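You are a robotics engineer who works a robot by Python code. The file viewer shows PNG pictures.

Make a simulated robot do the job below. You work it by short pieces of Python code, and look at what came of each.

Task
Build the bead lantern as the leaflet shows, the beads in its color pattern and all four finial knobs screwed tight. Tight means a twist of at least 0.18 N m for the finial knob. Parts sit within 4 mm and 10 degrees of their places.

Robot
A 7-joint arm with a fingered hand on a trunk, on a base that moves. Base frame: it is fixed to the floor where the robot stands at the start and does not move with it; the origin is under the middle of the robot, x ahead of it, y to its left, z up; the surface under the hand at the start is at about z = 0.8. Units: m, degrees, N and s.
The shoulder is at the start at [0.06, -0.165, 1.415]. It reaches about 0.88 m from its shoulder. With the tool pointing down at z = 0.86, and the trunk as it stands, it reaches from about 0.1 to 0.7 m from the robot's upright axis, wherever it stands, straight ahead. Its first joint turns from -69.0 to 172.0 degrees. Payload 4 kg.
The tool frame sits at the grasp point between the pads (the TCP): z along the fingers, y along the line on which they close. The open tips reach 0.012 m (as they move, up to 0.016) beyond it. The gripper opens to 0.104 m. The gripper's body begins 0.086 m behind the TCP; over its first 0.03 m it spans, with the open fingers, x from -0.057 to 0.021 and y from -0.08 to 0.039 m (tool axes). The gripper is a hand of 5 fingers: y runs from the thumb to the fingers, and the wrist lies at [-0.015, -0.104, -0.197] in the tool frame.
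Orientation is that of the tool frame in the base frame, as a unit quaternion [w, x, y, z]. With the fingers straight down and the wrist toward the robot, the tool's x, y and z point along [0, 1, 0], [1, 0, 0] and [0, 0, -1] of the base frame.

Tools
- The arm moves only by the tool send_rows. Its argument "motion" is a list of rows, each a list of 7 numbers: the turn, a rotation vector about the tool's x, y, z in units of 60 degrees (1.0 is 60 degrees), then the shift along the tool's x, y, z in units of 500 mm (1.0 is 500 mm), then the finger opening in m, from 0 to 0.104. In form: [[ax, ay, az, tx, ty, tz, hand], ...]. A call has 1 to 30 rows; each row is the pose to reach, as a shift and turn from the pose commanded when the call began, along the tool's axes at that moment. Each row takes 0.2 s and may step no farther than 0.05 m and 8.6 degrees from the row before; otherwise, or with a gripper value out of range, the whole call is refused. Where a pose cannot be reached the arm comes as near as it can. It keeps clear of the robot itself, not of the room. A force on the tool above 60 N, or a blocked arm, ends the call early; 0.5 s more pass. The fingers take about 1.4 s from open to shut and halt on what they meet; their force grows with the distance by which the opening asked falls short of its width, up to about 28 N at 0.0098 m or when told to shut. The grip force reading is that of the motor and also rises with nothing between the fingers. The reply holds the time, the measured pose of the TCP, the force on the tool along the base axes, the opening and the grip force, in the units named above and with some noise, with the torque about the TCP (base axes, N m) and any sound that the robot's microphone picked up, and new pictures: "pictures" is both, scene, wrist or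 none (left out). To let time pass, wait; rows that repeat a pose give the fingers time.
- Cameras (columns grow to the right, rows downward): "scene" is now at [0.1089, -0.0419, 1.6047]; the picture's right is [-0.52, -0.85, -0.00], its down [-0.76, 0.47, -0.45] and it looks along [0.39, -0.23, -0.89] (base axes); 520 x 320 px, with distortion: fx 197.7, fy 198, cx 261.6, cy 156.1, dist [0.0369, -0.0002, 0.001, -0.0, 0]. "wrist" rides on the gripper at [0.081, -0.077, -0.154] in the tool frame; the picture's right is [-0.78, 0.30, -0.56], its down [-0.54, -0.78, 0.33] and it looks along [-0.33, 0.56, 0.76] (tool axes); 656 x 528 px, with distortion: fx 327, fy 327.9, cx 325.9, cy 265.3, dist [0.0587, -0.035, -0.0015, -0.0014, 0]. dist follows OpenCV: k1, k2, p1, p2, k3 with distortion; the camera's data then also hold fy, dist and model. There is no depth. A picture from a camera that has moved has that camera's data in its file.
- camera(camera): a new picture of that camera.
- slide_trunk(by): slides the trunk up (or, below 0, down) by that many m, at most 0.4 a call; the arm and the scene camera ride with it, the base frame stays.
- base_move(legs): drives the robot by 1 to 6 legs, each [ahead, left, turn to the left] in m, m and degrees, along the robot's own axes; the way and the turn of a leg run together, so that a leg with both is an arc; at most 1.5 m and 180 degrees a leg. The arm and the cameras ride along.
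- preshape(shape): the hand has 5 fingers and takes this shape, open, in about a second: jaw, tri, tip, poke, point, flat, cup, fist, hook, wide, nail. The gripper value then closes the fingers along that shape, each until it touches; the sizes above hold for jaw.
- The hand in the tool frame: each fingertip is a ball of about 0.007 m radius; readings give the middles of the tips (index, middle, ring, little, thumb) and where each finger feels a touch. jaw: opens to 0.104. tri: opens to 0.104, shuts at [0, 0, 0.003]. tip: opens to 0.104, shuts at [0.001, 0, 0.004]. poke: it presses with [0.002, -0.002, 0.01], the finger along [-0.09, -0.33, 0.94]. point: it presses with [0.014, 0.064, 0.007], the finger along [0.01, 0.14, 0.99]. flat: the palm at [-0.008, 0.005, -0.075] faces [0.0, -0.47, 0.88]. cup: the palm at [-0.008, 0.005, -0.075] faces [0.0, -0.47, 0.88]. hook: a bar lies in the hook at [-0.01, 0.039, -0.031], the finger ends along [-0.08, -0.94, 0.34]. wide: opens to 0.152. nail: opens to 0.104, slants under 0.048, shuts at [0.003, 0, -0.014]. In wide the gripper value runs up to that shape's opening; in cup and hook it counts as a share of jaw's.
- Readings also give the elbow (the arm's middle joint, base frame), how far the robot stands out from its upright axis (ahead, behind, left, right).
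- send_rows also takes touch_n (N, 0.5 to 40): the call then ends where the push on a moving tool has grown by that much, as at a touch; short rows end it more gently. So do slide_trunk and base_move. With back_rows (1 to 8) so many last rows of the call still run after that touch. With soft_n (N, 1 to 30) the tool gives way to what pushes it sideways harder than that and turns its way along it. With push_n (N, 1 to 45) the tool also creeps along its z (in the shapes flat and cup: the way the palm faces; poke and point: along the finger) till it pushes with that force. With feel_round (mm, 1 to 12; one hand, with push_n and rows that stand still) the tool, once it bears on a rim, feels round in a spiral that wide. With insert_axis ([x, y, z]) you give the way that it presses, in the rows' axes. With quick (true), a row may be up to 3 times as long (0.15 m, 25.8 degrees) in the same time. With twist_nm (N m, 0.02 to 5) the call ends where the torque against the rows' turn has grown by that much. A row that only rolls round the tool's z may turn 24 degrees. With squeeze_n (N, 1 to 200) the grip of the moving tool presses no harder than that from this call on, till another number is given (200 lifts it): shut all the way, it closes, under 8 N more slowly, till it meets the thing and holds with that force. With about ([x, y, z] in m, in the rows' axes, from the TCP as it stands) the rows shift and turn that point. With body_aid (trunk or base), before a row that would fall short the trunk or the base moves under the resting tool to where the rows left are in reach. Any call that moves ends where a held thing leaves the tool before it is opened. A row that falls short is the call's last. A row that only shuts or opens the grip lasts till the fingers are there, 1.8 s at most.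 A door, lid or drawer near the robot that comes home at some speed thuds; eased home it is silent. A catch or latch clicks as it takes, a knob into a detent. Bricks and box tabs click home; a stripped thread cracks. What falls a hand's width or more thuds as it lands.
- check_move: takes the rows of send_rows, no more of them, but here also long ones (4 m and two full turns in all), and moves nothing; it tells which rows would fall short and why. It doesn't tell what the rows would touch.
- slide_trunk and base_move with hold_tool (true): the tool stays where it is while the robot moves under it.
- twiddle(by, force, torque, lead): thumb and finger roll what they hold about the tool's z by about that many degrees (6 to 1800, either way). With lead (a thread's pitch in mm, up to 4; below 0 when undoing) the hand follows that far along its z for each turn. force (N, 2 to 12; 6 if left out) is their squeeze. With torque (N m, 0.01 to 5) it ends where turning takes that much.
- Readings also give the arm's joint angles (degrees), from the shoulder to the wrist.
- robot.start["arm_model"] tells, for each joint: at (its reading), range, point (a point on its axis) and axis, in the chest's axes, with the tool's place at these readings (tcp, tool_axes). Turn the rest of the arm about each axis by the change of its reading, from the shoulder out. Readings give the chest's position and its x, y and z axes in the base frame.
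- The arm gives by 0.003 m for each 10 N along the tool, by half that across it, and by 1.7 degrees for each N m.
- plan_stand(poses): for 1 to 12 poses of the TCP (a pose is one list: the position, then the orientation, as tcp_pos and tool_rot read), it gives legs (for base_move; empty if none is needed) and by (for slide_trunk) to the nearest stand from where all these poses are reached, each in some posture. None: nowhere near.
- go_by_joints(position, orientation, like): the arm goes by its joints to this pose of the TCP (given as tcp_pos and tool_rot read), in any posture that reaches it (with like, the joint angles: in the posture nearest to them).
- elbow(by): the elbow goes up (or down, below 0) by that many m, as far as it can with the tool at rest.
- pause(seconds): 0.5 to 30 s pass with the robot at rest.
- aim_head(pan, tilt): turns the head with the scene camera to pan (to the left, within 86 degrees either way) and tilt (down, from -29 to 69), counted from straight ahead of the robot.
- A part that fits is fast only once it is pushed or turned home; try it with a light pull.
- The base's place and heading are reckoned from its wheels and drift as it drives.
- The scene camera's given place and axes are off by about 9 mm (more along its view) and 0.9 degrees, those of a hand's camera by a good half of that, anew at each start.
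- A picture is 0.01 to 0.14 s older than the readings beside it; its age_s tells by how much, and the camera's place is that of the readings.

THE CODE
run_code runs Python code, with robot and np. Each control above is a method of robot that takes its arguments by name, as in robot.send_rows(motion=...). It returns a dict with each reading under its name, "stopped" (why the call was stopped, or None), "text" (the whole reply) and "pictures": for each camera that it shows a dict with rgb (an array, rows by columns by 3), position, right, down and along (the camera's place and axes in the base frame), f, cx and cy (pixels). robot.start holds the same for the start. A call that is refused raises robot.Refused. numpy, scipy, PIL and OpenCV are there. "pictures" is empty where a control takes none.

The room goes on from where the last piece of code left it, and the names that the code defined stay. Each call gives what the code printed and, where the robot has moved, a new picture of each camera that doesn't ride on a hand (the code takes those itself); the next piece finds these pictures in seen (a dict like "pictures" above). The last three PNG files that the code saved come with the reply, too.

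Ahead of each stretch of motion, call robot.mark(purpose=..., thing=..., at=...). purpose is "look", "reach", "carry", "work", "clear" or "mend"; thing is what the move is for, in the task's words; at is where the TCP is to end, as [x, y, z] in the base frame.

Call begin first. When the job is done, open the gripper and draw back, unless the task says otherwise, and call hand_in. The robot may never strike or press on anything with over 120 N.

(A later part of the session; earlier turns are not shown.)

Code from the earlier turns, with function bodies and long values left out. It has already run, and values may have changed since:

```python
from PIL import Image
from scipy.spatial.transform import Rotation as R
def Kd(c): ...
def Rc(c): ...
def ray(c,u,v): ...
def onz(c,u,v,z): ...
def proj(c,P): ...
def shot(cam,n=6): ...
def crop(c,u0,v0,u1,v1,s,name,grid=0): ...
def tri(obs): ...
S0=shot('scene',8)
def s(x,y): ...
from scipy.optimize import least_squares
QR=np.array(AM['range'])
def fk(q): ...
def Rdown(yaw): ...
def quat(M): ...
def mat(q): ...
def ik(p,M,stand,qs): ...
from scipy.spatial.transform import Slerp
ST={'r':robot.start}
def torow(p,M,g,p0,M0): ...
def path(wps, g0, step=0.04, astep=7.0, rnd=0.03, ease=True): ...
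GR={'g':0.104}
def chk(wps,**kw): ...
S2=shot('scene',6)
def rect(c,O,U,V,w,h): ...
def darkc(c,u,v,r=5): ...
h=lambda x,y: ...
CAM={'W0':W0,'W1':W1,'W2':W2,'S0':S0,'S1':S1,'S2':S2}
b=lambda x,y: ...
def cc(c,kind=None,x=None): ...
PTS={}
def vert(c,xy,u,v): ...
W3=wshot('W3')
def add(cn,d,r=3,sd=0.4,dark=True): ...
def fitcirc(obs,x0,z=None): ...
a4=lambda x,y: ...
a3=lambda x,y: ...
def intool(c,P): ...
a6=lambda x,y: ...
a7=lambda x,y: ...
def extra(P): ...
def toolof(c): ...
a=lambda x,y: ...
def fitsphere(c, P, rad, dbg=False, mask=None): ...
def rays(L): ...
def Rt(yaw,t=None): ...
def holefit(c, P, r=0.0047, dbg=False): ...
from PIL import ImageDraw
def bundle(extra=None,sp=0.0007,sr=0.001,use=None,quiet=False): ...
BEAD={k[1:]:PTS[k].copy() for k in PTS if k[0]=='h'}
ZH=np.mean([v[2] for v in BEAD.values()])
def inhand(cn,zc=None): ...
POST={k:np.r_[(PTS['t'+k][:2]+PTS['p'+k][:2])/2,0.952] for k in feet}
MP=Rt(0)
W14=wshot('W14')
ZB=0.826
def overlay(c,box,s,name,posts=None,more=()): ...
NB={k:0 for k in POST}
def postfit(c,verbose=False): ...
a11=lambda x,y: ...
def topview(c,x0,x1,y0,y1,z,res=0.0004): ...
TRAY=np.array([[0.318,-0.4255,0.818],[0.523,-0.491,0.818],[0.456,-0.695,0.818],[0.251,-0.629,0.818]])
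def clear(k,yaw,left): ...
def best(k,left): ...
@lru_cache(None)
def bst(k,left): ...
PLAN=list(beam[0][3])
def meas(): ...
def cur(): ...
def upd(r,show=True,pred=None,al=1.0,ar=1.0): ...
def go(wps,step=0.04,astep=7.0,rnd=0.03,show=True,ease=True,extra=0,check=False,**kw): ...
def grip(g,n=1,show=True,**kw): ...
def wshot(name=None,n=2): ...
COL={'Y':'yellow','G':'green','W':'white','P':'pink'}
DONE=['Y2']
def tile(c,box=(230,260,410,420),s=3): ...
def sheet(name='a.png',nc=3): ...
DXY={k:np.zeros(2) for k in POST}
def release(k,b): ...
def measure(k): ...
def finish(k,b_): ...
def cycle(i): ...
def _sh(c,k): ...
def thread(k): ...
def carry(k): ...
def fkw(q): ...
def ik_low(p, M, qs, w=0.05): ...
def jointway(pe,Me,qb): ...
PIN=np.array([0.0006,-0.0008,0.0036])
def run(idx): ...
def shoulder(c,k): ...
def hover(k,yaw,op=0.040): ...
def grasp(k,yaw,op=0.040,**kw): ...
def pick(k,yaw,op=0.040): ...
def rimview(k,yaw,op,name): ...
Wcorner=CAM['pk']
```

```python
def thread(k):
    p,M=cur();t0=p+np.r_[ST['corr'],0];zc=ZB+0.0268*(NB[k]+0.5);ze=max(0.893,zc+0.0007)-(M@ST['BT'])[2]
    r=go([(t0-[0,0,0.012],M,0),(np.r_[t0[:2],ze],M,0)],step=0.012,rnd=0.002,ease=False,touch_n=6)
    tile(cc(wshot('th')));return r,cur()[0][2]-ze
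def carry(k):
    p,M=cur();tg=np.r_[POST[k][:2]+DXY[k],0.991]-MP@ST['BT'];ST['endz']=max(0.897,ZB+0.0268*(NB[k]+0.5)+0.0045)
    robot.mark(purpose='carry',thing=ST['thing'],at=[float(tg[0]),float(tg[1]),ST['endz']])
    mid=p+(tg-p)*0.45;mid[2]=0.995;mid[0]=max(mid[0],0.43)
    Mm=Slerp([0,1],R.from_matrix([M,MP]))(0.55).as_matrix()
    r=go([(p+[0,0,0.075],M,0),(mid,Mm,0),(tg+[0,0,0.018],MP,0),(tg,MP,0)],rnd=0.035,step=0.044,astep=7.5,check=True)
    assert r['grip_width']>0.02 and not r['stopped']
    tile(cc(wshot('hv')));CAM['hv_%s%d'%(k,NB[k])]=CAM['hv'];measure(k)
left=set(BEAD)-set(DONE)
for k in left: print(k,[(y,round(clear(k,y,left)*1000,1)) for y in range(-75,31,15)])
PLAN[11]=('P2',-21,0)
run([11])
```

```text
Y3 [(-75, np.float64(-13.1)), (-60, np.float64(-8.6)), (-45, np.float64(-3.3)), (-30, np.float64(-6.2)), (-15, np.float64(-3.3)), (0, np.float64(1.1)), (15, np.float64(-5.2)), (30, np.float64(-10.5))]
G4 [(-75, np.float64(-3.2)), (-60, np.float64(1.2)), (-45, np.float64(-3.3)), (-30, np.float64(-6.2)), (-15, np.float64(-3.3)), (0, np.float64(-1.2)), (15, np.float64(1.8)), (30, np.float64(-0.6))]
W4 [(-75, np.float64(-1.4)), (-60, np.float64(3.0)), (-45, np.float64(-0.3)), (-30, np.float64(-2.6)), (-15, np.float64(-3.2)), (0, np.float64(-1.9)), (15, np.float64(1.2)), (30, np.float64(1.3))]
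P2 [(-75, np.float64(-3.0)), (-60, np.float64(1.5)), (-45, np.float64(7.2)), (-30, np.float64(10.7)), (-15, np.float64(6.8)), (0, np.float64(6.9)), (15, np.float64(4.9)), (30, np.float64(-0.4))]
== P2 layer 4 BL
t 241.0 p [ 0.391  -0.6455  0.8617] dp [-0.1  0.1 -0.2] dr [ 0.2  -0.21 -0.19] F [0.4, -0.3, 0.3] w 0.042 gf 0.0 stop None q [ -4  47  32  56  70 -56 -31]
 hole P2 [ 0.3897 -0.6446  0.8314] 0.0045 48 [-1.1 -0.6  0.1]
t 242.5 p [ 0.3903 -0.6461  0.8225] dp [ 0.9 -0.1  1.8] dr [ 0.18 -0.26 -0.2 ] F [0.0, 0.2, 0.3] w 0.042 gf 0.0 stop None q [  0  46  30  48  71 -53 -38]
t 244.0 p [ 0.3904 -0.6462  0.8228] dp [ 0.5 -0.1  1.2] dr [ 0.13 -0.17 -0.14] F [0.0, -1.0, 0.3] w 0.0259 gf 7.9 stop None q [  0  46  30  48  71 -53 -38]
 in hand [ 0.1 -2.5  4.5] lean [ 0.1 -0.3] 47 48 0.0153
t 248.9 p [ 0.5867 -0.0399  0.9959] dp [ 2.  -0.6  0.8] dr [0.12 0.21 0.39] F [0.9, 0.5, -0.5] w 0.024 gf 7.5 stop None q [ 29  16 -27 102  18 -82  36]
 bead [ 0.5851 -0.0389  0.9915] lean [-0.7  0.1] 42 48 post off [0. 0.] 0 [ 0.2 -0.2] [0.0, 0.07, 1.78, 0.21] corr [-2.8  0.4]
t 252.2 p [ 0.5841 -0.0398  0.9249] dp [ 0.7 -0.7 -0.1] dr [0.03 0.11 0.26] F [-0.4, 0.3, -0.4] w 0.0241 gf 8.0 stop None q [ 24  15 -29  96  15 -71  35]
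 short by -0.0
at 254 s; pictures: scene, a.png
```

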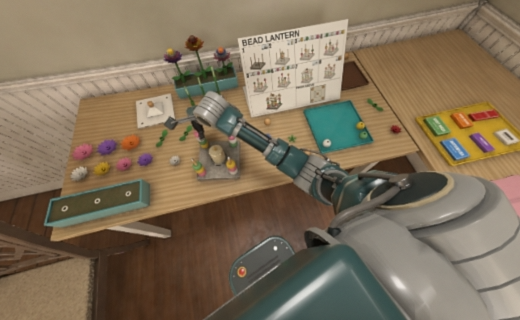

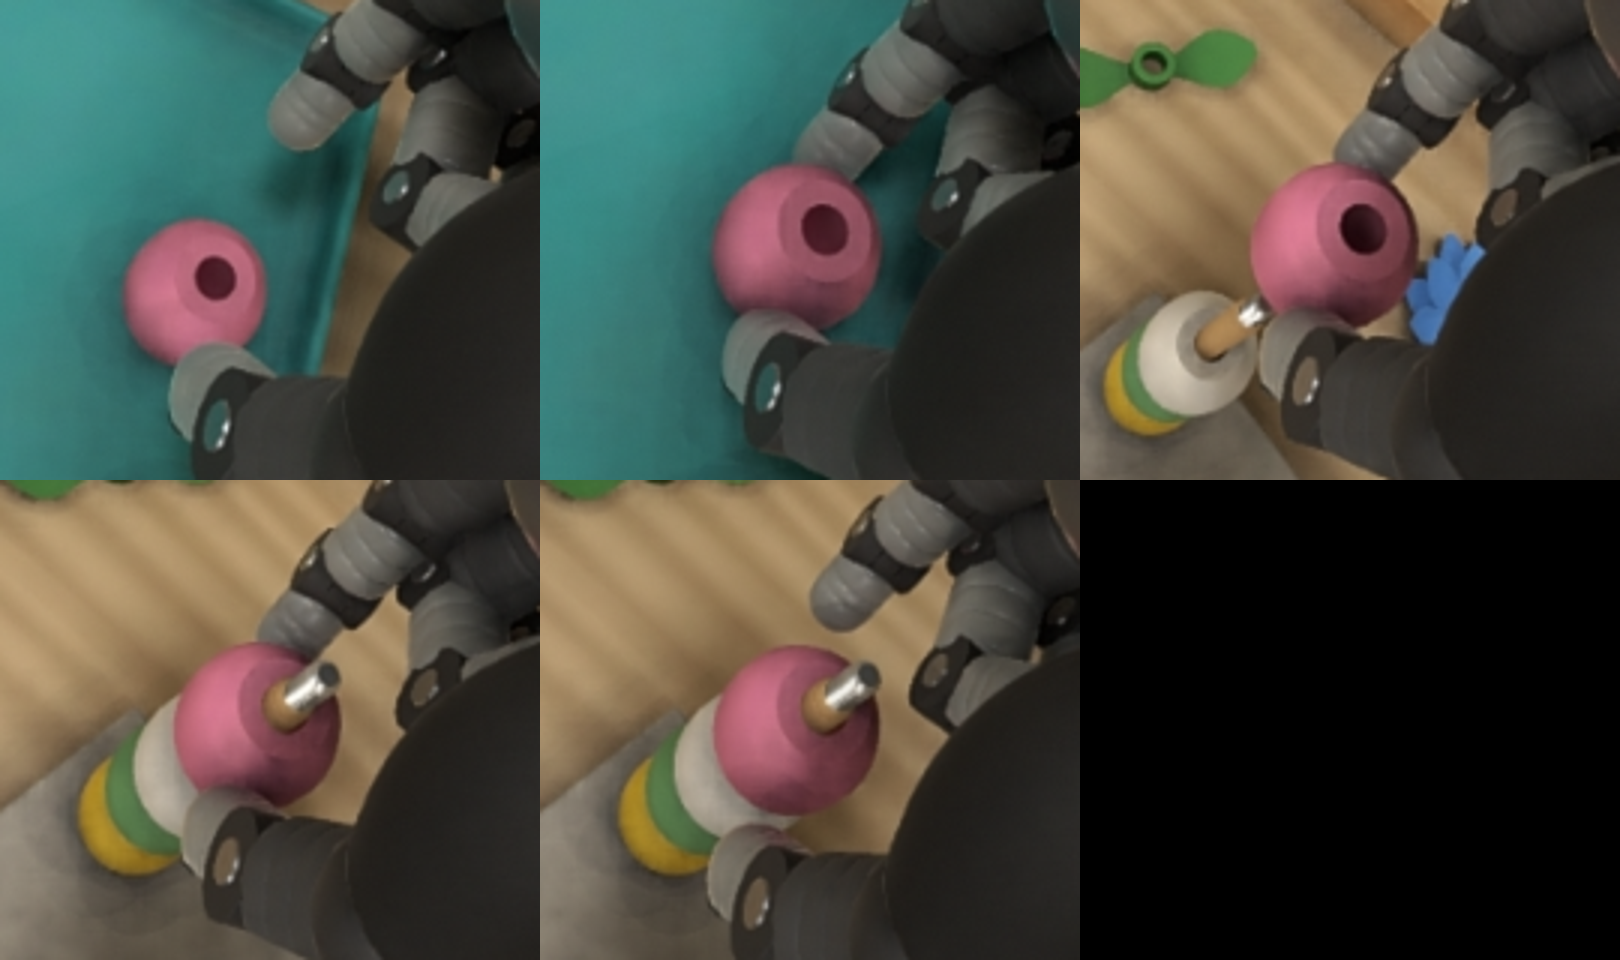

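```python
hover('G4',-60,0.038);rimview('G4',-60,0.038,'b.png');crop(CAM['pk'],0,0,656,528,2,'a.png',50)
print(holefit(cc(CAM['pk']),[*BEAD['Y3'][:2],ZH],0.0045),BEAD['Y3'])
```

```text
t 258.8 p [ 0.2925 -0.614   0.861 ] dp [ 2.4 -0.5 -1.1] dr [ 0.09  0.16 -0.21] F [-0.5, 0.0, 0.4] w 0.0367 gf 0.0 stop None q [-29  32  43  91  34 -51  32]
 hole G4 [ 0.2906 -0.612   0.8314] 0.0044 48 [-0.9  0.3 -0. ]
(array([ 0.3309, -0.6356,  0.8314]), np.float64(0.0044748804569665485), 48) [ 0.3321 -0.6358  0.8314]
at 259 s; pictures: scene, b.png, a.png
```

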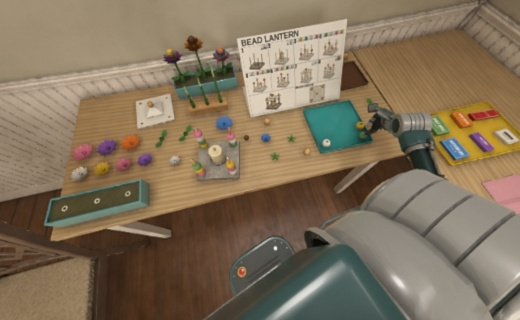

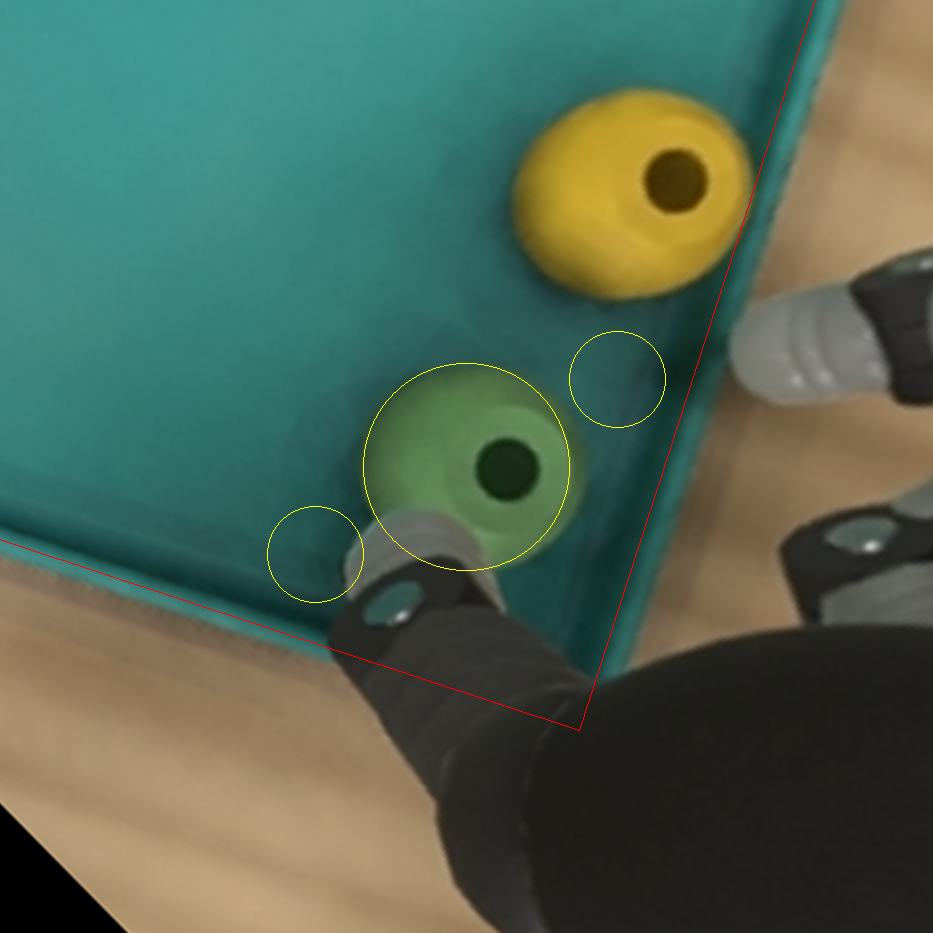

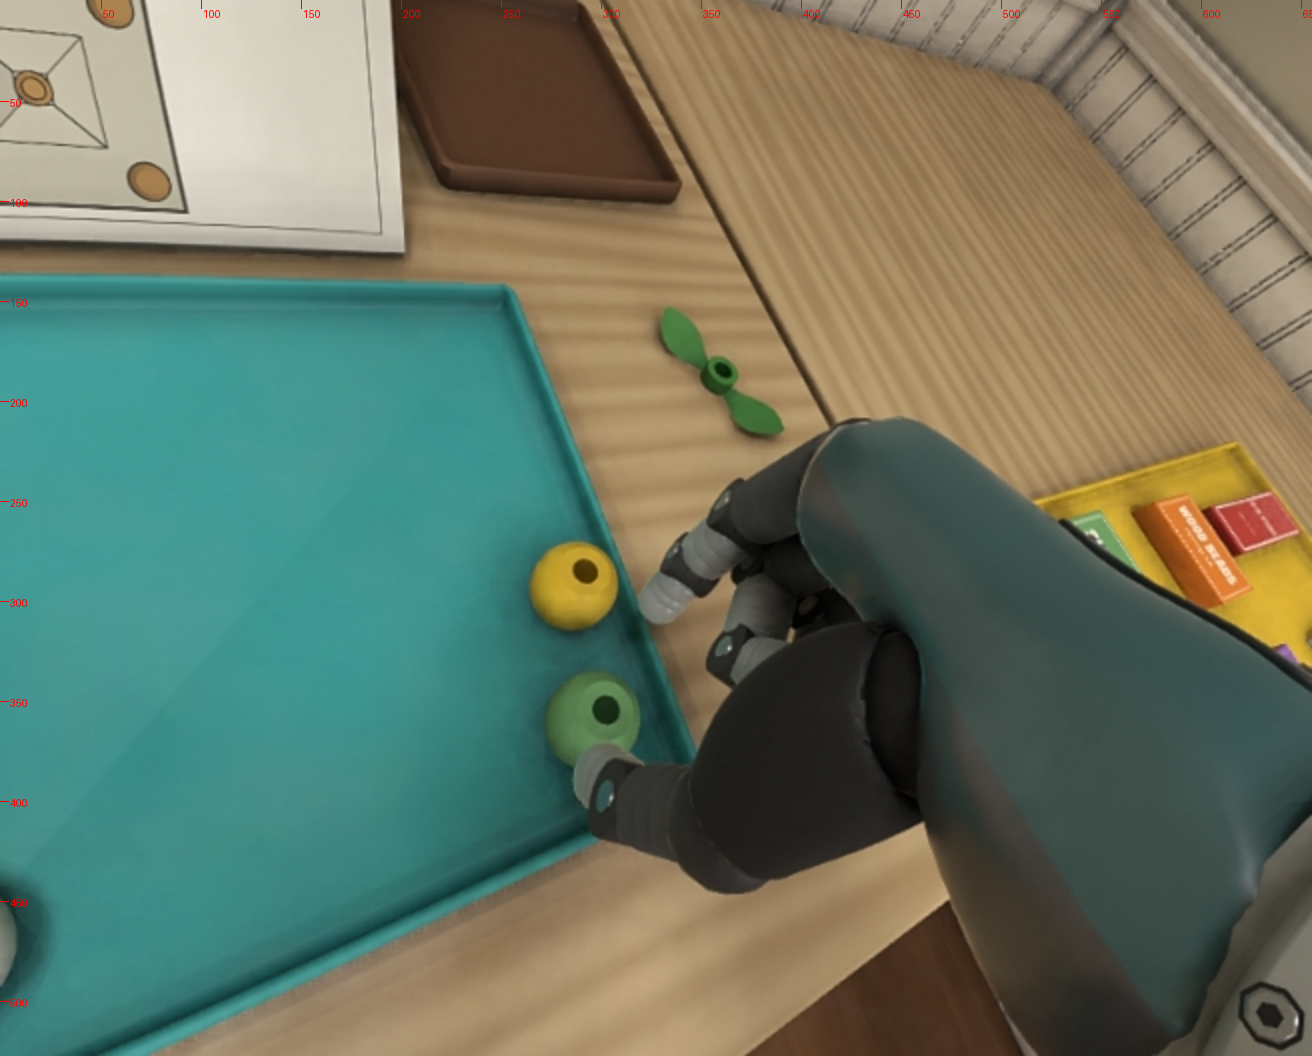

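```python
ok=False
try:
    grasp('G4',-64,0.038);carry('FR');finish('FR','G4');ok=True
except Exception as e: print('HALT',repr(e))
sheet('c.png')
if ok:
    PLAN[13]=('Y3',-16,0);run([13])
```

```text
t 259.8 p [ 0.2898 -0.6138  0.8217] dp [ 0.2 -1.5 -0.4] dr [ 0.21  0.19 -0.23] F [-0.4, -0.5, -0.3] w 0.0367 gf 0.1 stop None q [-26  29  41  87  28 -47  35]
t 261.1 p [ 0.2899 -0.614   0.8217] dp [ 0.2 -0.7  0.1] dr [ 0.12  0.12 -0.17] F [-0.6, -0.3, -0.3] w 0.0229 gf 7.9 stop None q [-26  29  41  87  28 -47  35]
 in hand [ 1.  -1.4  3.6] lean [0.  0.7] 49 48 0.0152
t 265.0 p [ 0.4275 -0.086   0.9932] dp [ 0.7  0.4 -1.6] dr [-0.09 -0.36  0.19] F [0.5, 0.0, -0.1] w 0.0228 gf 7.9 stop None q [  6  28 -23 133  17 -87  42]
 bead [ 0.4264 -0.0831  0.9899] lean [-0.6 -0.1] 45 48 post off [0. 0.] 0 [-1.1 -0.3] [-0.8, -0.95, 1.76, 0.22] corr [-2.2 -1.4]
t 268.4 p [ 0.4259 -0.0872  0.9241] dp [1.5 0.3 0.7] dr [-0.07 -0.18  0.16] F [0.9, 0.2, 0.4] w 0.0225 gf 8.5 stop None q [ -1  28 -25 126  12 -74  41]
 short by 0.0003
== Y3 layer 4 BR
t 274.4 p [ 0.332  -0.638   0.8607] dp [-0.7 -1.  -1.6] dr [ 0.07  0.02 -0.17] F [-0.3, -0.5, -0.6] w 0.0412 gf 0.1 stop None q [-20  50  35  62  85 -54 -37]
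 hole Y3 [ 0.332  -0.6364  0.8314] 0.0045 48 [-0.1 -0.6  0. ]
t 275.5 p [ 0.3327 -0.6376  0.8217] dp [ 1.1  0.7 -0.2] dr [ 0.11  0.02 -0.21] F [0.0, 0.0, 0.1] w 0.0412 gf 0.1 stop None q [-15  48  31  55  85 -52 -44]
t 277.0 p [ 0.333  -0.6376  0.8217] dp [0.7 0.2 0. ] dr [-0.02  0.01 -0.05] F [-0.1, -0.4, 1.1] w 0.0284 gf 8.2 stop None q [-15  48  31  55  85 -52 -44]
 in hand [-0.4  1.   3.3] lean [ 0.4 -0.2] 52 48 0.0154
t 280.7 p [ 0.5273 -0.1396  0.9947] dp [1.5 0.7 0.5] dr [ 0.12 -0.14  0.04] F [0.5, -0.7, -0.2] w 0.0284 gf 7.5 stop None q [ 20  36 -24 115  31 -77  40]
 bead [ 0.5283 -0.1393  0.9913] lean [ 0.6 -0.1] 46 48 post off [0. 0.] 0 [ 0.1 -1. ] [-0.8, 0.4, 1.89, 0.23] corr [-1.1 -1.5]
t 284.0 p [ 0.5262 -0.1415  0.9241] dp [ 0.1 -0.9  0.9] dr [ 0.05 -0.1   0.13] F [0.3, 0.2, -0.2] w 0.0258 gf 8.4 stop None q [ 14  35 -26 108  27 -67  38]
 short by 0.0003
at 286 s; pictures: scene, c.png, a.png
```

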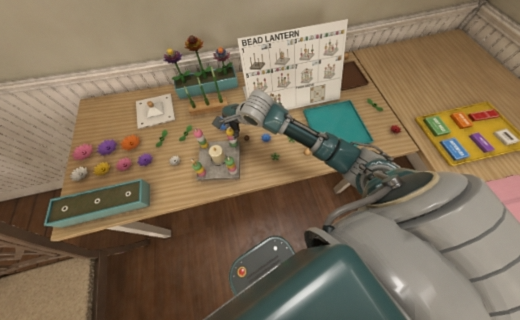

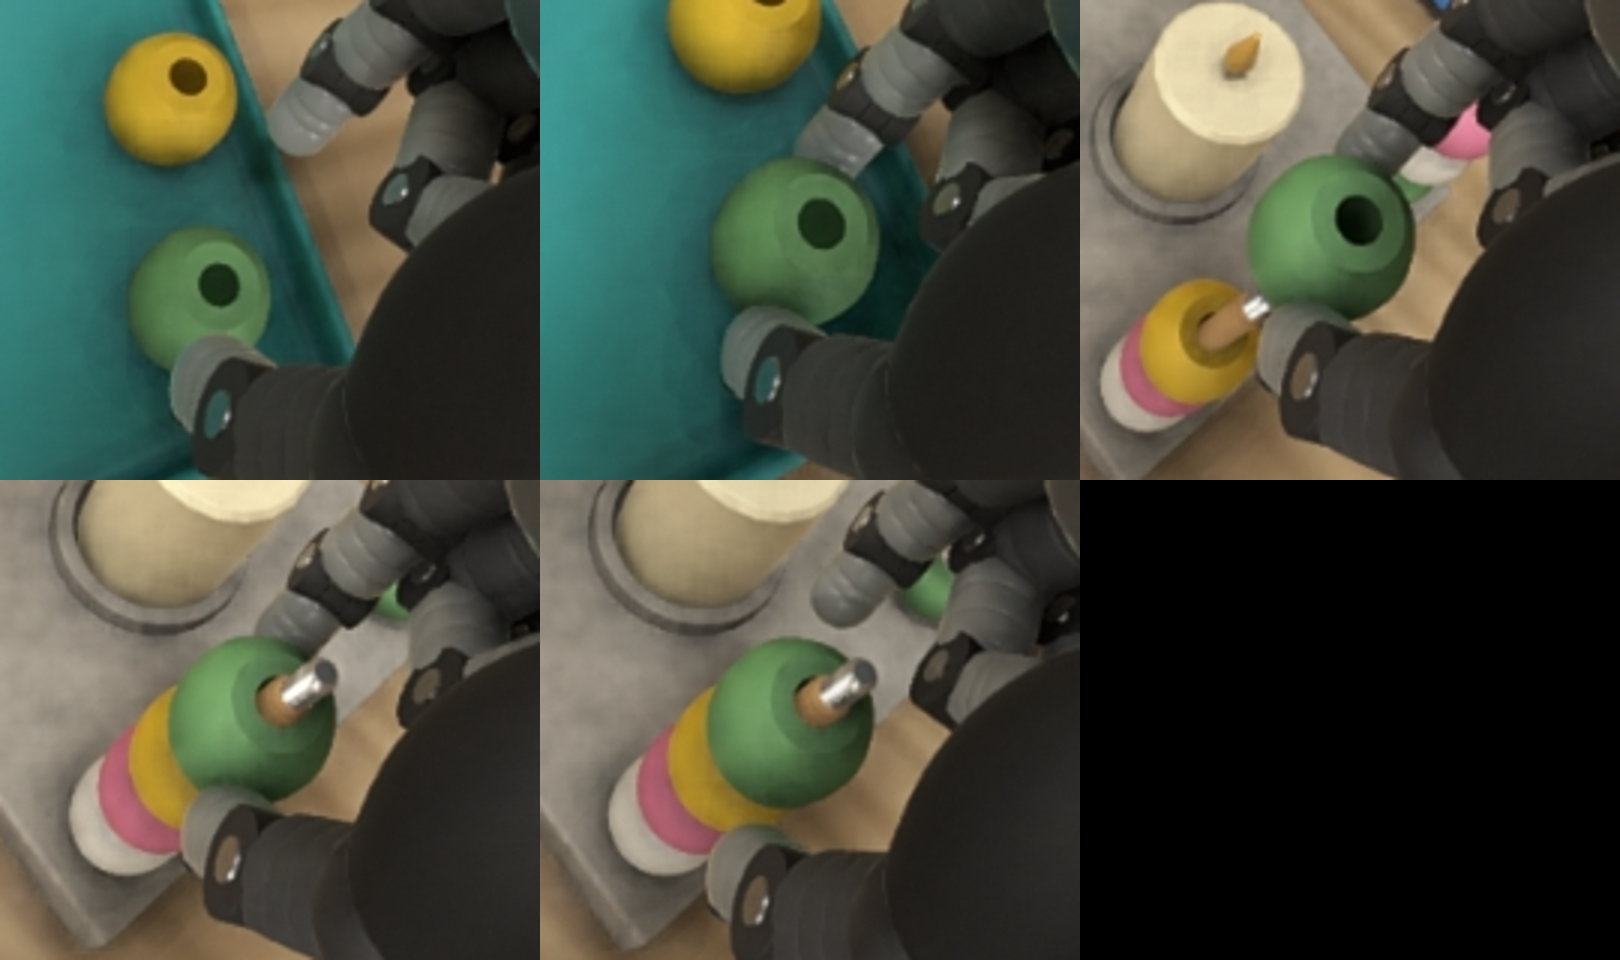

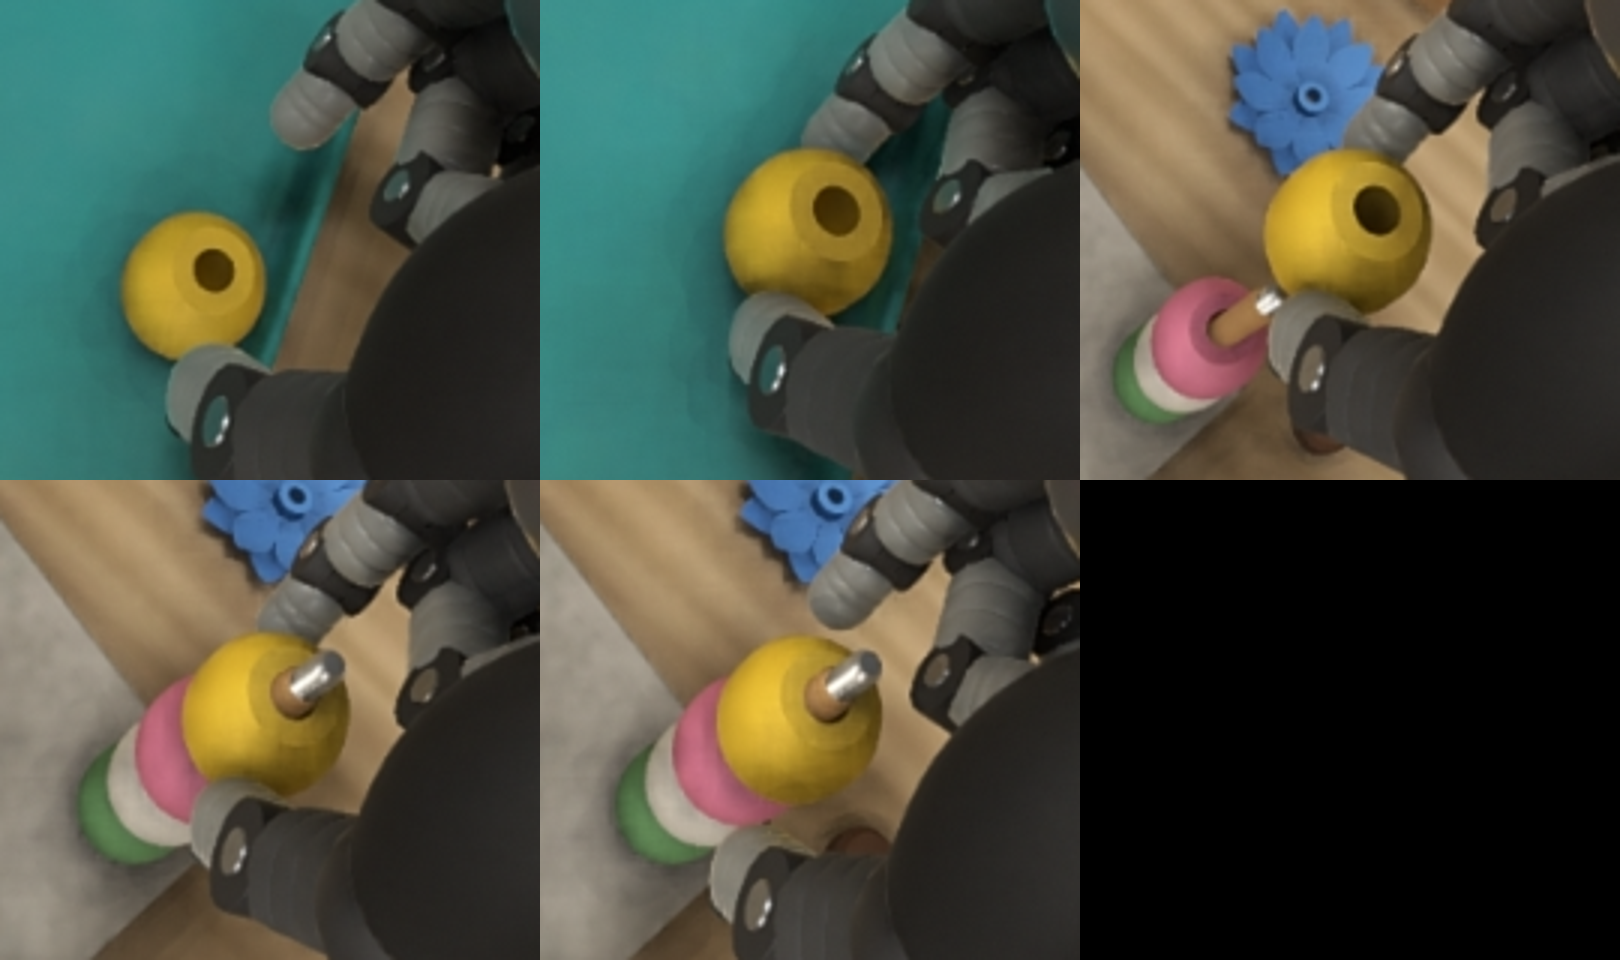

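```python
PLAN[14]=('W4',-60,0);run([14]);print(NB,DONE)
```

```text
== W4 layer 4 FL
t 287.2 p [ 0.4858 -0.2107  0.9951] dp [-1.2  0.8  0.2] dr [0.03 0.   0.01] F [0.2, -0.3, 0.2] w 0.04 gf 0.1 stop None q [  8  48 -13 120  40 -71  36]
 by joints [-30.  27.  28. 114.  13. -62.  57.] 0.0 0.993 0.877 -0.21
t 289.2 p [ 0.3389 -0.4657  0.8767] dp [ 0.1 -0.4 -0.2] dr [-0.11  0.12 -0.13] F [0.0, -0.5, -0.7] w 0.04 gf 0.1 stop None q [-29  25  29 114  12 -63  55]
 hole W4 [ 0.3401 -0.464   0.8314] 0.0045 48 [0.5 0.  0.1]
t 290.3 p [ 0.3397 -0.4645  0.8223] dp [0.8 2.4 1.3] dr [-0.09  0.1  -0.32] F [0.0, 0.1, 0.3] w 0.04 gf 0.1 stop None q [-27  22  25 106   8 -55  55]
t 291.8 p [ 0.3397 -0.4641  0.8226] dp [0.  1.5 1. ] dr [-0.06 -0.01 -0.19] F [0.7, 0.3, 0.2] w 0.0275 gf 8.0 stop None q [-27  22  25 106   8 -55  55]
 in hand [-2.4 -0.6  3.7] lean [-0.1  0.2] 54 48 0.0155
t 295.4 p [0.4823 0.0164 0.9952] dp [ 0.2 -2.9  0.1] dr [ 0.16  0.08 -0.04] F [-0.1, -1.0, -0.3] w 0.025 gf 8.2 stop None q [ 19  12 -34 119   7 -91  44]
 bead [0.4817 0.0154 0.9911] lean [ 0.2 -0.3] 46 48 post off [0. 0.] 0 [-0.4  0.4] [0.1, -0.27, 1.69, 0.23] corr [-1.2  2.2]
t 298.7 p [0.4816 0.0187 0.9247] dp [1.5 0.1 0.3] dr [-0.03  0.16  0.  ] F [0.0, 0.3, -0.3] w 0.025 gf 8.2 stop None q [ 13  14 -36 112   4 -79  45]
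 short by 0.0001
{'FL': 4, 'BL': 4, 'BR': 4, 'FR': 4} ['Y2', 'P4', 'G2', 'W3', 'G1', 'P3', 'W2', 'Y4', 'G3', 'Y1', 'P1', 'W1', 'P2', 'G4', 'Y3', 'W4']
at 300 s; pictures: scene, a.png
```

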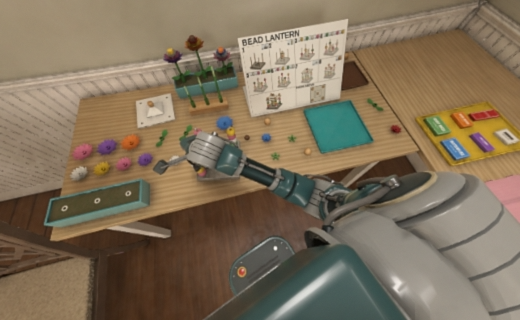

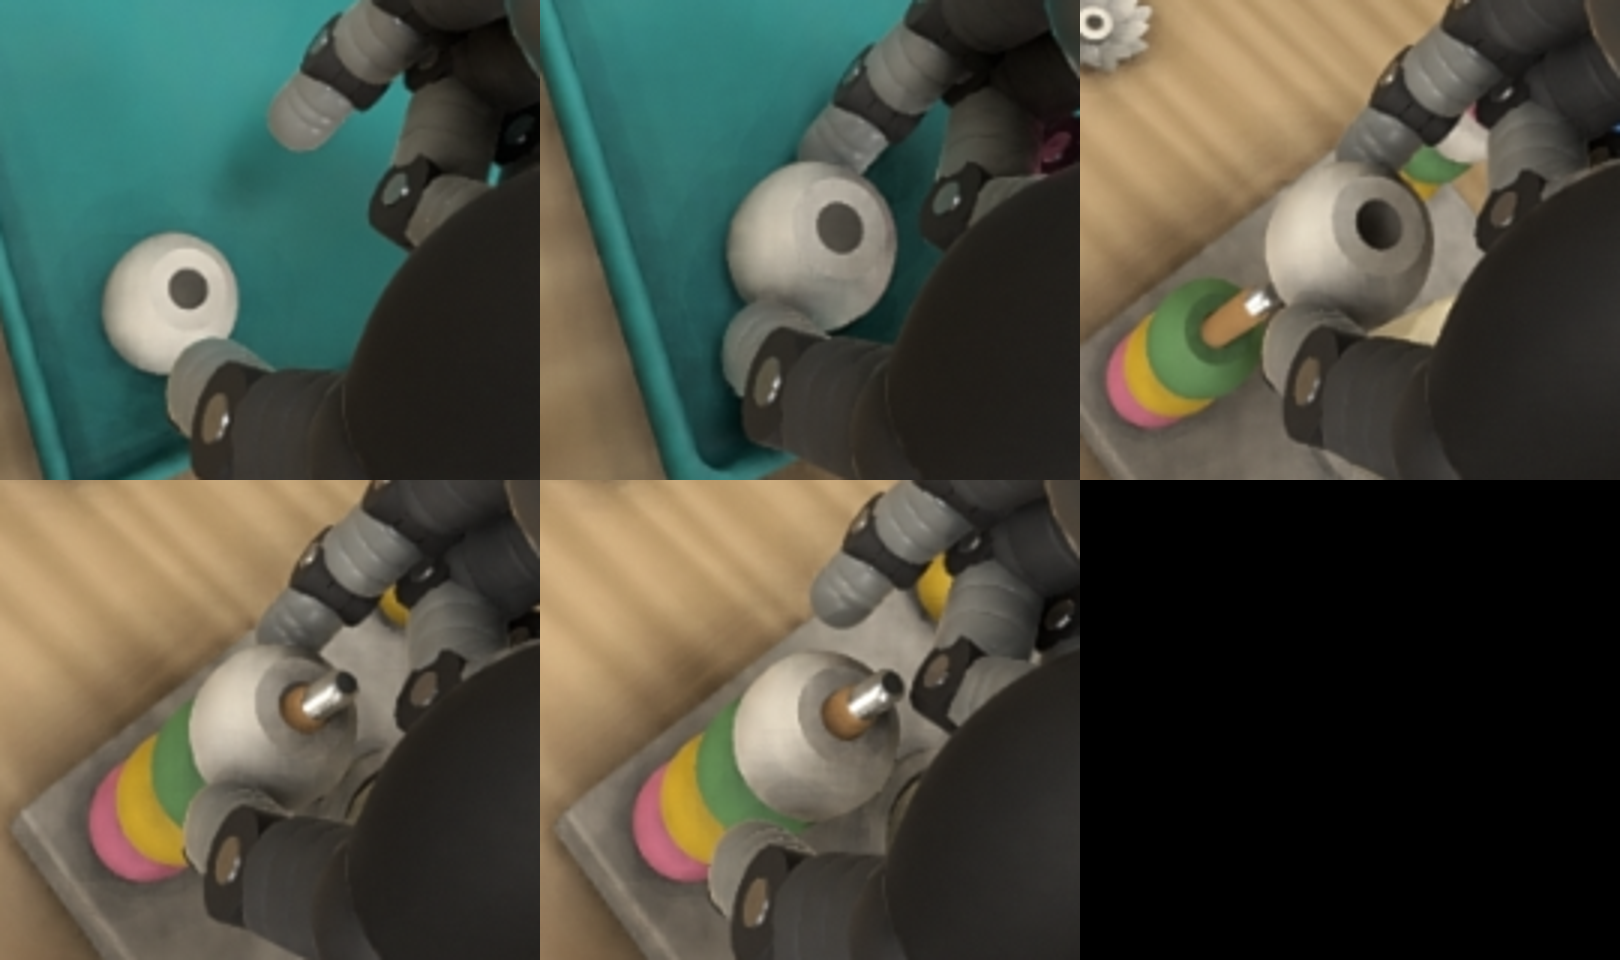

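```python
s0=cc(S0);s2=cc(S2);NT=np.array([[0.952,-0.305],[0.305,0.952]])
for k,(uv,z) in {'legL foot':((175,236),0),'legR foot':((333,193),0),'seat FR':((108,260),0.45),'seat R2':((105,319),0.45),'chair leg':((115,256),0.45),'chair foot':((152,243),0.0),'back top':((12,215),0.9),'tabFL':((75,241),0.802),'tabFR':((403,160),0.802),'tabBL':((96,112),0.802),'tabBR':((346,66),0.802),'robot front':((250,245),0.25),'robot front2':((276,238),0.25),'robot front3':((233,268),0.25)}.items():
    P=onz(s0,*uv,z);print(k,P,NT@P[:2])
c14=cc(W14);c3=cc(W3);cw=cc(Wcorner)
print('roof knob top',tri([(c14,*h(545,255)),(c3,*h(699,262))]),'foot',tri([(c14,*h(543,277)),(c3,*h(693,277))]))
for k,uv in {'rFL':h(408,287),'rBL':h(514,223),'rBR':h(632,321),'rFR':h(546,400)}.items(): print(k,PTS[k],onz(c14,*darkc(c14,*uv,4),PTS[k][2]))
P,e=tri([(cw,*h(541,93)),(s0,*s(1258,240))]);print('knob C',P,e,NT@P[:2],onz(cw,*h(541,93),0.816))
for uv in [(470,55),(597,72),(612,151),(760,376),(519,455),(480,150)]:
    P=onz(cw,*h(*uv),0.802 if uv[1]<100 else 0.815);print(uv,P,NT@P[:2])
crop(W14,170,90,390,260,6,'a.png',10)
crop(S0,0,190,320,320,5,'b.png',20)
```

```text
legL foot [0.5911 0.4671 0.    ] [0.4202 0.625 ]
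legR foot [ 0.2237 -0.7562  0.    ] [ 0.4436 -0.6517]
seat FR [0.5319 0.6495 0.45  ] [0.3083 0.7806]
seat R2 [0.295 0.706 0.45 ] [0.0656 0.7621]
chair leg [0.5317 0.6161 0.45  ] [0.3183 0.7487]
chair foot [0.6353 0.6264 0.    ] [0.4138 0.7901]
back top [0.6823 0.6168 0.9   ] [0.4614 0.7953]
tabFL [0.5345 0.5261 0.802 ] [0.3484 0.6639]
tabFR [ 0.13   -0.7505  0.802 ] [ 0.3527 -0.6748]
tabBL [1.1237 0.3437 0.802 ] [0.9649 0.67  ]
tabBR [ 0.7074 -0.9459  0.802 ] [ 0.962  -0.6848]
robot front [0.2224 0.0089 0.25  ] [0.209  0.0763]
robot front2 [ 0.1716 -0.1507  0.25  ] [ 0.2093 -0.0911]
robot front3 [0.1689 0.1552 0.25  ] [0.1135 0.1993]
roof knob top (array([0.8842, 0.0783, 0.8526]), [array([0.2, 0.4]), array([-0. , -0.3])]) foot (array([0.8697, 0.0725, 0.8482]), [array([0.2, 0.4]), array([-0.1, -0.3])])
rFL [0.8395 0.1458 0.8092] [0.8389 0.1468 0.8092]
rBL [0.9527 0.1193 0.809 ] [0.9513 0.12   0.809 ]
rBR [0.9258 0.006  0.8084] [0.925  0.0076 0.8084]
rFR [0.8125 0.0329 0.8088] [0.8117 0.0346 0.8088]
knob C [ 0.7051 -0.8931  0.8044] [array([-0., -0.]), array([ 0., -0.])] [ 0.9437 -0.6352] [ 0.6919 -0.8766  0.816 ]
(470, 55) [ 0.7424 -0.8738  0.802 ] [ 0.9732 -0.6054]
(597, 72) [ 0.7154 -0.9528  0.802 ] [ 0.9717 -0.6888]
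(612, 151) [ 0.6459 -0.888   0.815 ] [ 0.8858 -0.6484]
(760, 376) [ 0.4964 -0.8465  0.815 ] [ 0.7308 -0.6545]
(519, 455) [ 0.5275 -0.7101  0.815 ] [ 0.7188 -0.5151]
(480, 150) [ 0.6667 -0.812   0.815 ] [ 0.8824 -0.5697]
at 300 s; pictures: a.png, b.png
```

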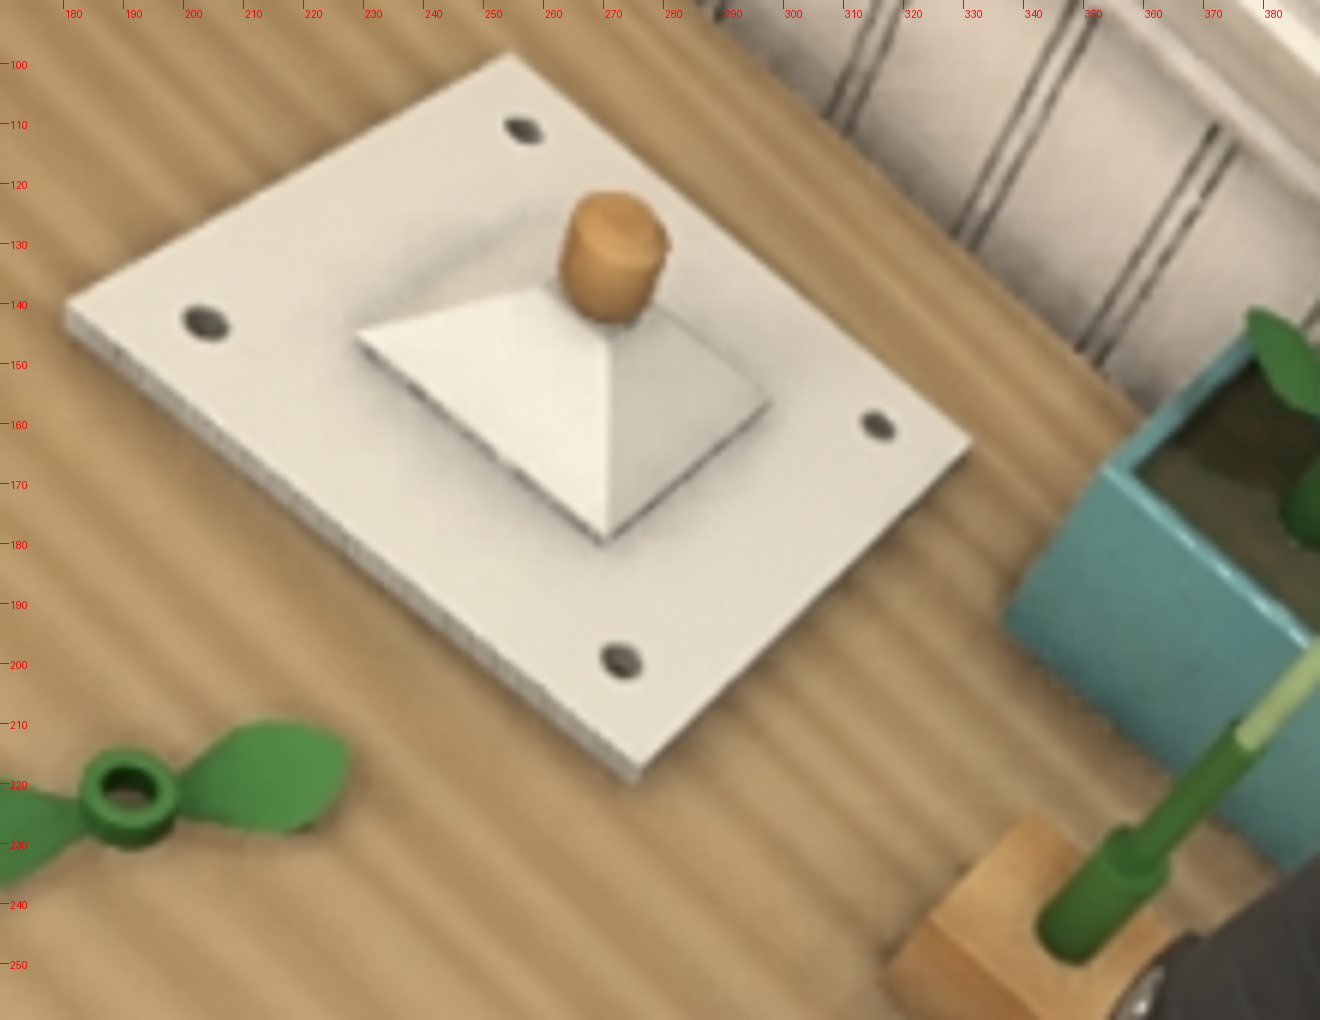

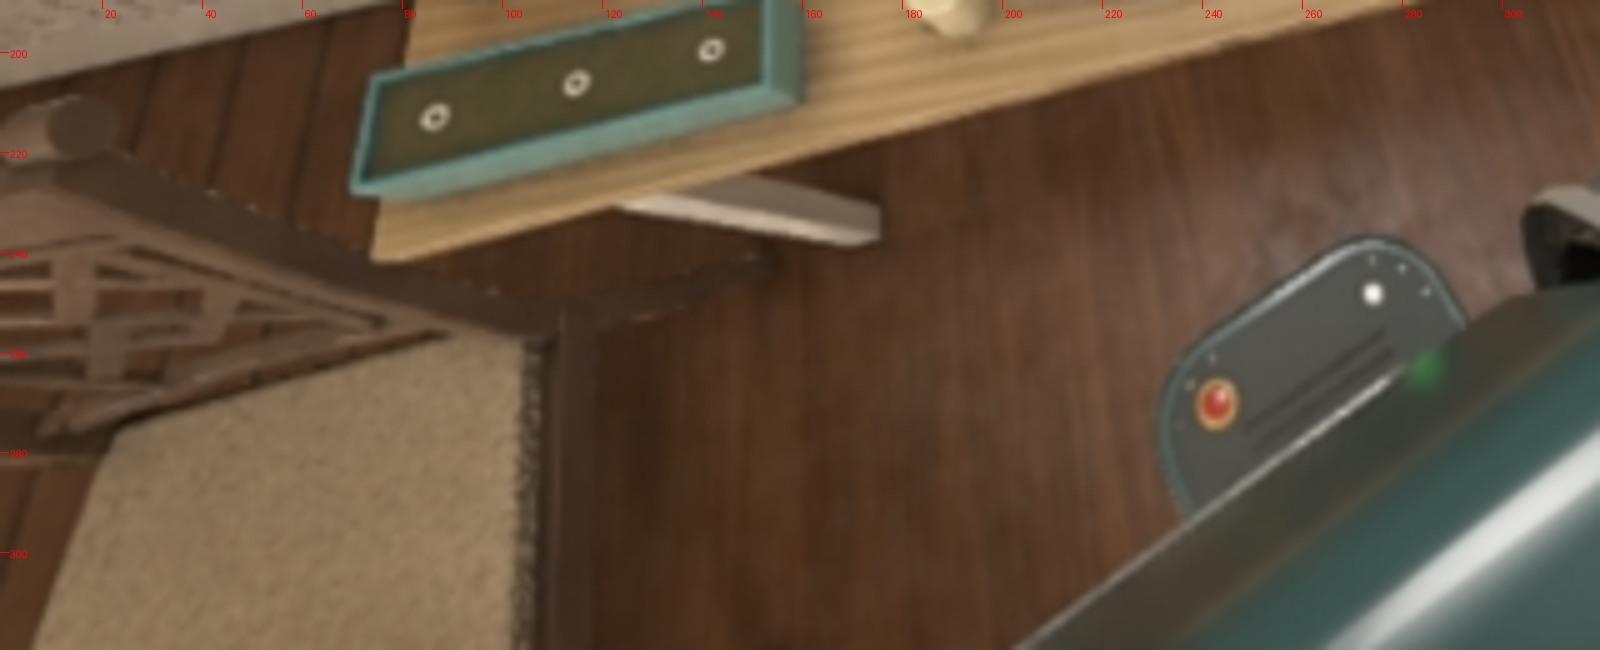

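```python
ROOF=np.array([0.8822,0.0765,0.846]);LC=np.mean([P[:2] for P in POST.values()],0);print(LC)
def ikS(p,M,st,qs=np.array([10,25,10,90,20,-70,10.]),w=0.05):
    Rz=R.from_euler('z',st[2],degrees=True).as_matrix();pc=Rz.T@(np.array(p)-[st[0],st[1],st[3]]);Mc=Rz.T@M
    def f(q):
        a_,b_,pts=fk(q);return np.r_[(a_-pc)*1000,R.from_matrix(b_@Mc.T).as_rotvec()*300,(q-qs)*0.002,w*(q[1]-30)*0.2,w*np.maximum(0,np.abs(q[5])-100)]
    s_=least_squares(f,np.clip(qs,QR[:,0]+1,QR[:,1]-1),bounds=(QR[:,0],QR[:,1]));pts=fk(s_.x)[2]@Rz.T+[st[0],st[1],st[3]]
    return np.round(s_.x).astype(int),round(np.linalg.norm(s_.fun[:6]),1),pts[3]
T={'roof-13':(ROOF,-13),'roof-30':(ROOF,-30),'roof-58':(ROOF,-58),'roofhi-58':(ROOF+[-0.06,0,0.16],-58),'lan':(np.r_[LC,1.03],-29),'lan2':(np.r_[LC,0.98],-29),'FR':(np.r_[POST['FR'][:2],1.0],-29),'FL':(np.r_[POST['FL'][:2],1.0],-20),'A':([0.56,-0.319,0.82],-45),'B':([0.351,-0.379,0.82],-60)}
for st in [(0.16,0.27,0,1.326),(0.18,0.25,5,1.326),(0.17,0.27,15,1.326),(0.2,0.30,-5,1.326)]:
    print(st,NT@np.array(st[:2]))
    for k,(p,y) in T.items(): print('  ',k,*ikS(p,Rdown(y),st))
r=robot.plan_stand(poses=[[float(v) for v in list(p)+quat(Rdown(y))] for k,(p,y) in T.items() if k in('roof-13','lan','lan2','FR','FL','A','B')]);print(r['text'])
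```

```text
[ 0.5039 -0.0612]
(0.16, 0.27, 0, 1.326) [0.07   0.3058]
   roof-13 [ 48  18 -44  45  21 -48  38] 0.0 [0.4722 0.0191 1.1169]
   roof-30 [ 50  15 -49  41  12 -55  61] 0.0 [0.4842 0.0375 1.1247]
   roof-58 [ 60   1 -48  13   4 -60  85] 0.0 [0.5215 0.1209 1.169 ]
   roofhi-58 [  55   24  -51   74   15 -101   86] 0.0 [ 0.4871 -0.0137  1.1557]
   lan [-18  29  25 143  21 -97  31] 0.0 [ 0.1463 -0.0625  1.0424]
   lan2 [-25  29  21 138  16 -86  34] 0.0 [ 0.1126 -0.0596  1.0515]
   FR [-38  21  40 144  28 -81  23] 11.9 [ 0.0379 -0.023   1.0713]
   FL [ 37  87 -75 144  19 -69  95] 25.2 [ 0.2455 -0.2285  1.3023]
   A [ -4  30  32  77  19 -53  14] 0.0 [ 0.2153 -0.0696  1.0374]
   B [-33  28  49  85  30 -47  20] 0.0 [ 0.0731 -0.0627  1.0724]
(0.18, 0.25, 5, 1.326) [0.0951 0.2929]
   roof-13 [ 38  23 -35  59  14 -55  41] 0.0 [ 0.4736 -0.0076  1.0882]
   roof-30 [ 42  21 -40  56   7 -63  62] 0.0 [0.4875 0.0064 1.096 ]
   roof-58 [ 50  14 -49  42   7 -75  90] 0.0 [0.5235 0.049  1.1244]
   roofhi-58 [  36    3   -6   83  -28 -102   57] 0.0 [0.471  0.0991 1.0645]
   lan [-31  35  32 144  26 -91  41] 23.1 [ 0.1447 -0.1175  1.0846]
   lan2 [-37  28  26 144  16 -83  40] 0.0 [ 0.1066 -0.0847  1.0781]
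   FR [-43  10  48 144  33 -77  15] 33.5 [0.0458 0.0005 1.0741]
   FL [-37  51   9 144  17 -79  60] 52.6 [ 0.1654 -0.1782  1.1449]
   A [-16  29  37  84  22 -53  19] 0.0 [ 0.2048 -0.0861  1.0429]
   B [-46  26  49  89  33 -41  29] 0.0 [ 0.0628 -0.0855  1.1106]
(0.17, 0.27, 15, 1.326) [0.0795 0.3089]
   roof-13 [ 28  27 -12  63  11 -56  32] 0.0 [0.4632 0.0251 1.0675]
   roof-30 [ 31  26 -17  61   2 -64  54] 0.0 [0.4752 0.0357 1.0728]
   roof-58 [ 40  23 -28  50  -2 -77  84] 0.0 [0.5122 0.0641 1.0977]
   roofhi-58 [  32   10    6   88  -28 -102   52] 0.0 [0.4727 0.1226 1.0537]
   lan [-41  24  51 144  32 -87  34] 12.5 [ 0.1239 -0.0669  1.0906]
   lan2 [-51  26  42 142  23 -74  44] 0.0 [ 0.0942 -0.083   1.1278]
   FR [-54   6  59 144  38 -70  18] 13.8 [0.0259 0.0129 1.1196]
   FL [-39  14  38 144  24 -80  24] 47.5 [ 0.106  -0.0129  1.0646]
   A [-23  29  50  78  27 -50  14] 0.0 [ 0.2184 -0.0682  1.0551]
   B [-55  25  53  81  41 -34  30] 0.0 [ 0.0802 -0.0845  1.1427]
(0.2, 0.3, -5, 1.326) [0.0989 0.3466]
   roof-13 [ 43  20 -45  55  20 -51  38] 0.0 [0.4698 0.0142 1.1008]
   roof-30 [ 46  17 -49  53  12 -59  60] 0.0 [0.4825 0.0282 1.1066]
   roof-58 [ 53   9 -56  39   9 -71  88] 0.0 [0.5178 0.0728 1.1317]
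   roofhi-58 [  40    8  -22   82  -14 -103   63] 0.0 [0.4709 0.0732 1.0789]
   lan [-22  29  30 143  26 -94  26] 0.0 [ 0.1394 -0.0296  1.0483]
   lan2 [-28  29  25 139  21 -82  29] 0.0 [ 0.1072 -0.0239  1.0594]
   FR [-43  21  44 144  35 -77  18] 4.5 [0.0344 0.017  1.0872]
   FL [-32  39  15 144  23 -79  38] 32.2 [ 0.1057 -0.0733  1.0968]
   A [ -2  30  31  75  23 -53   7] 0.0 [ 0.2345 -0.0454  1.0383]
   B [-27  29  51  80  34 -48   8] 0.0 [ 0.11   -0.0318  1.0628]
legs: [[0.225, 0.15, 0.0]]
by: -0.4
at 300 s; pictures: scene
```

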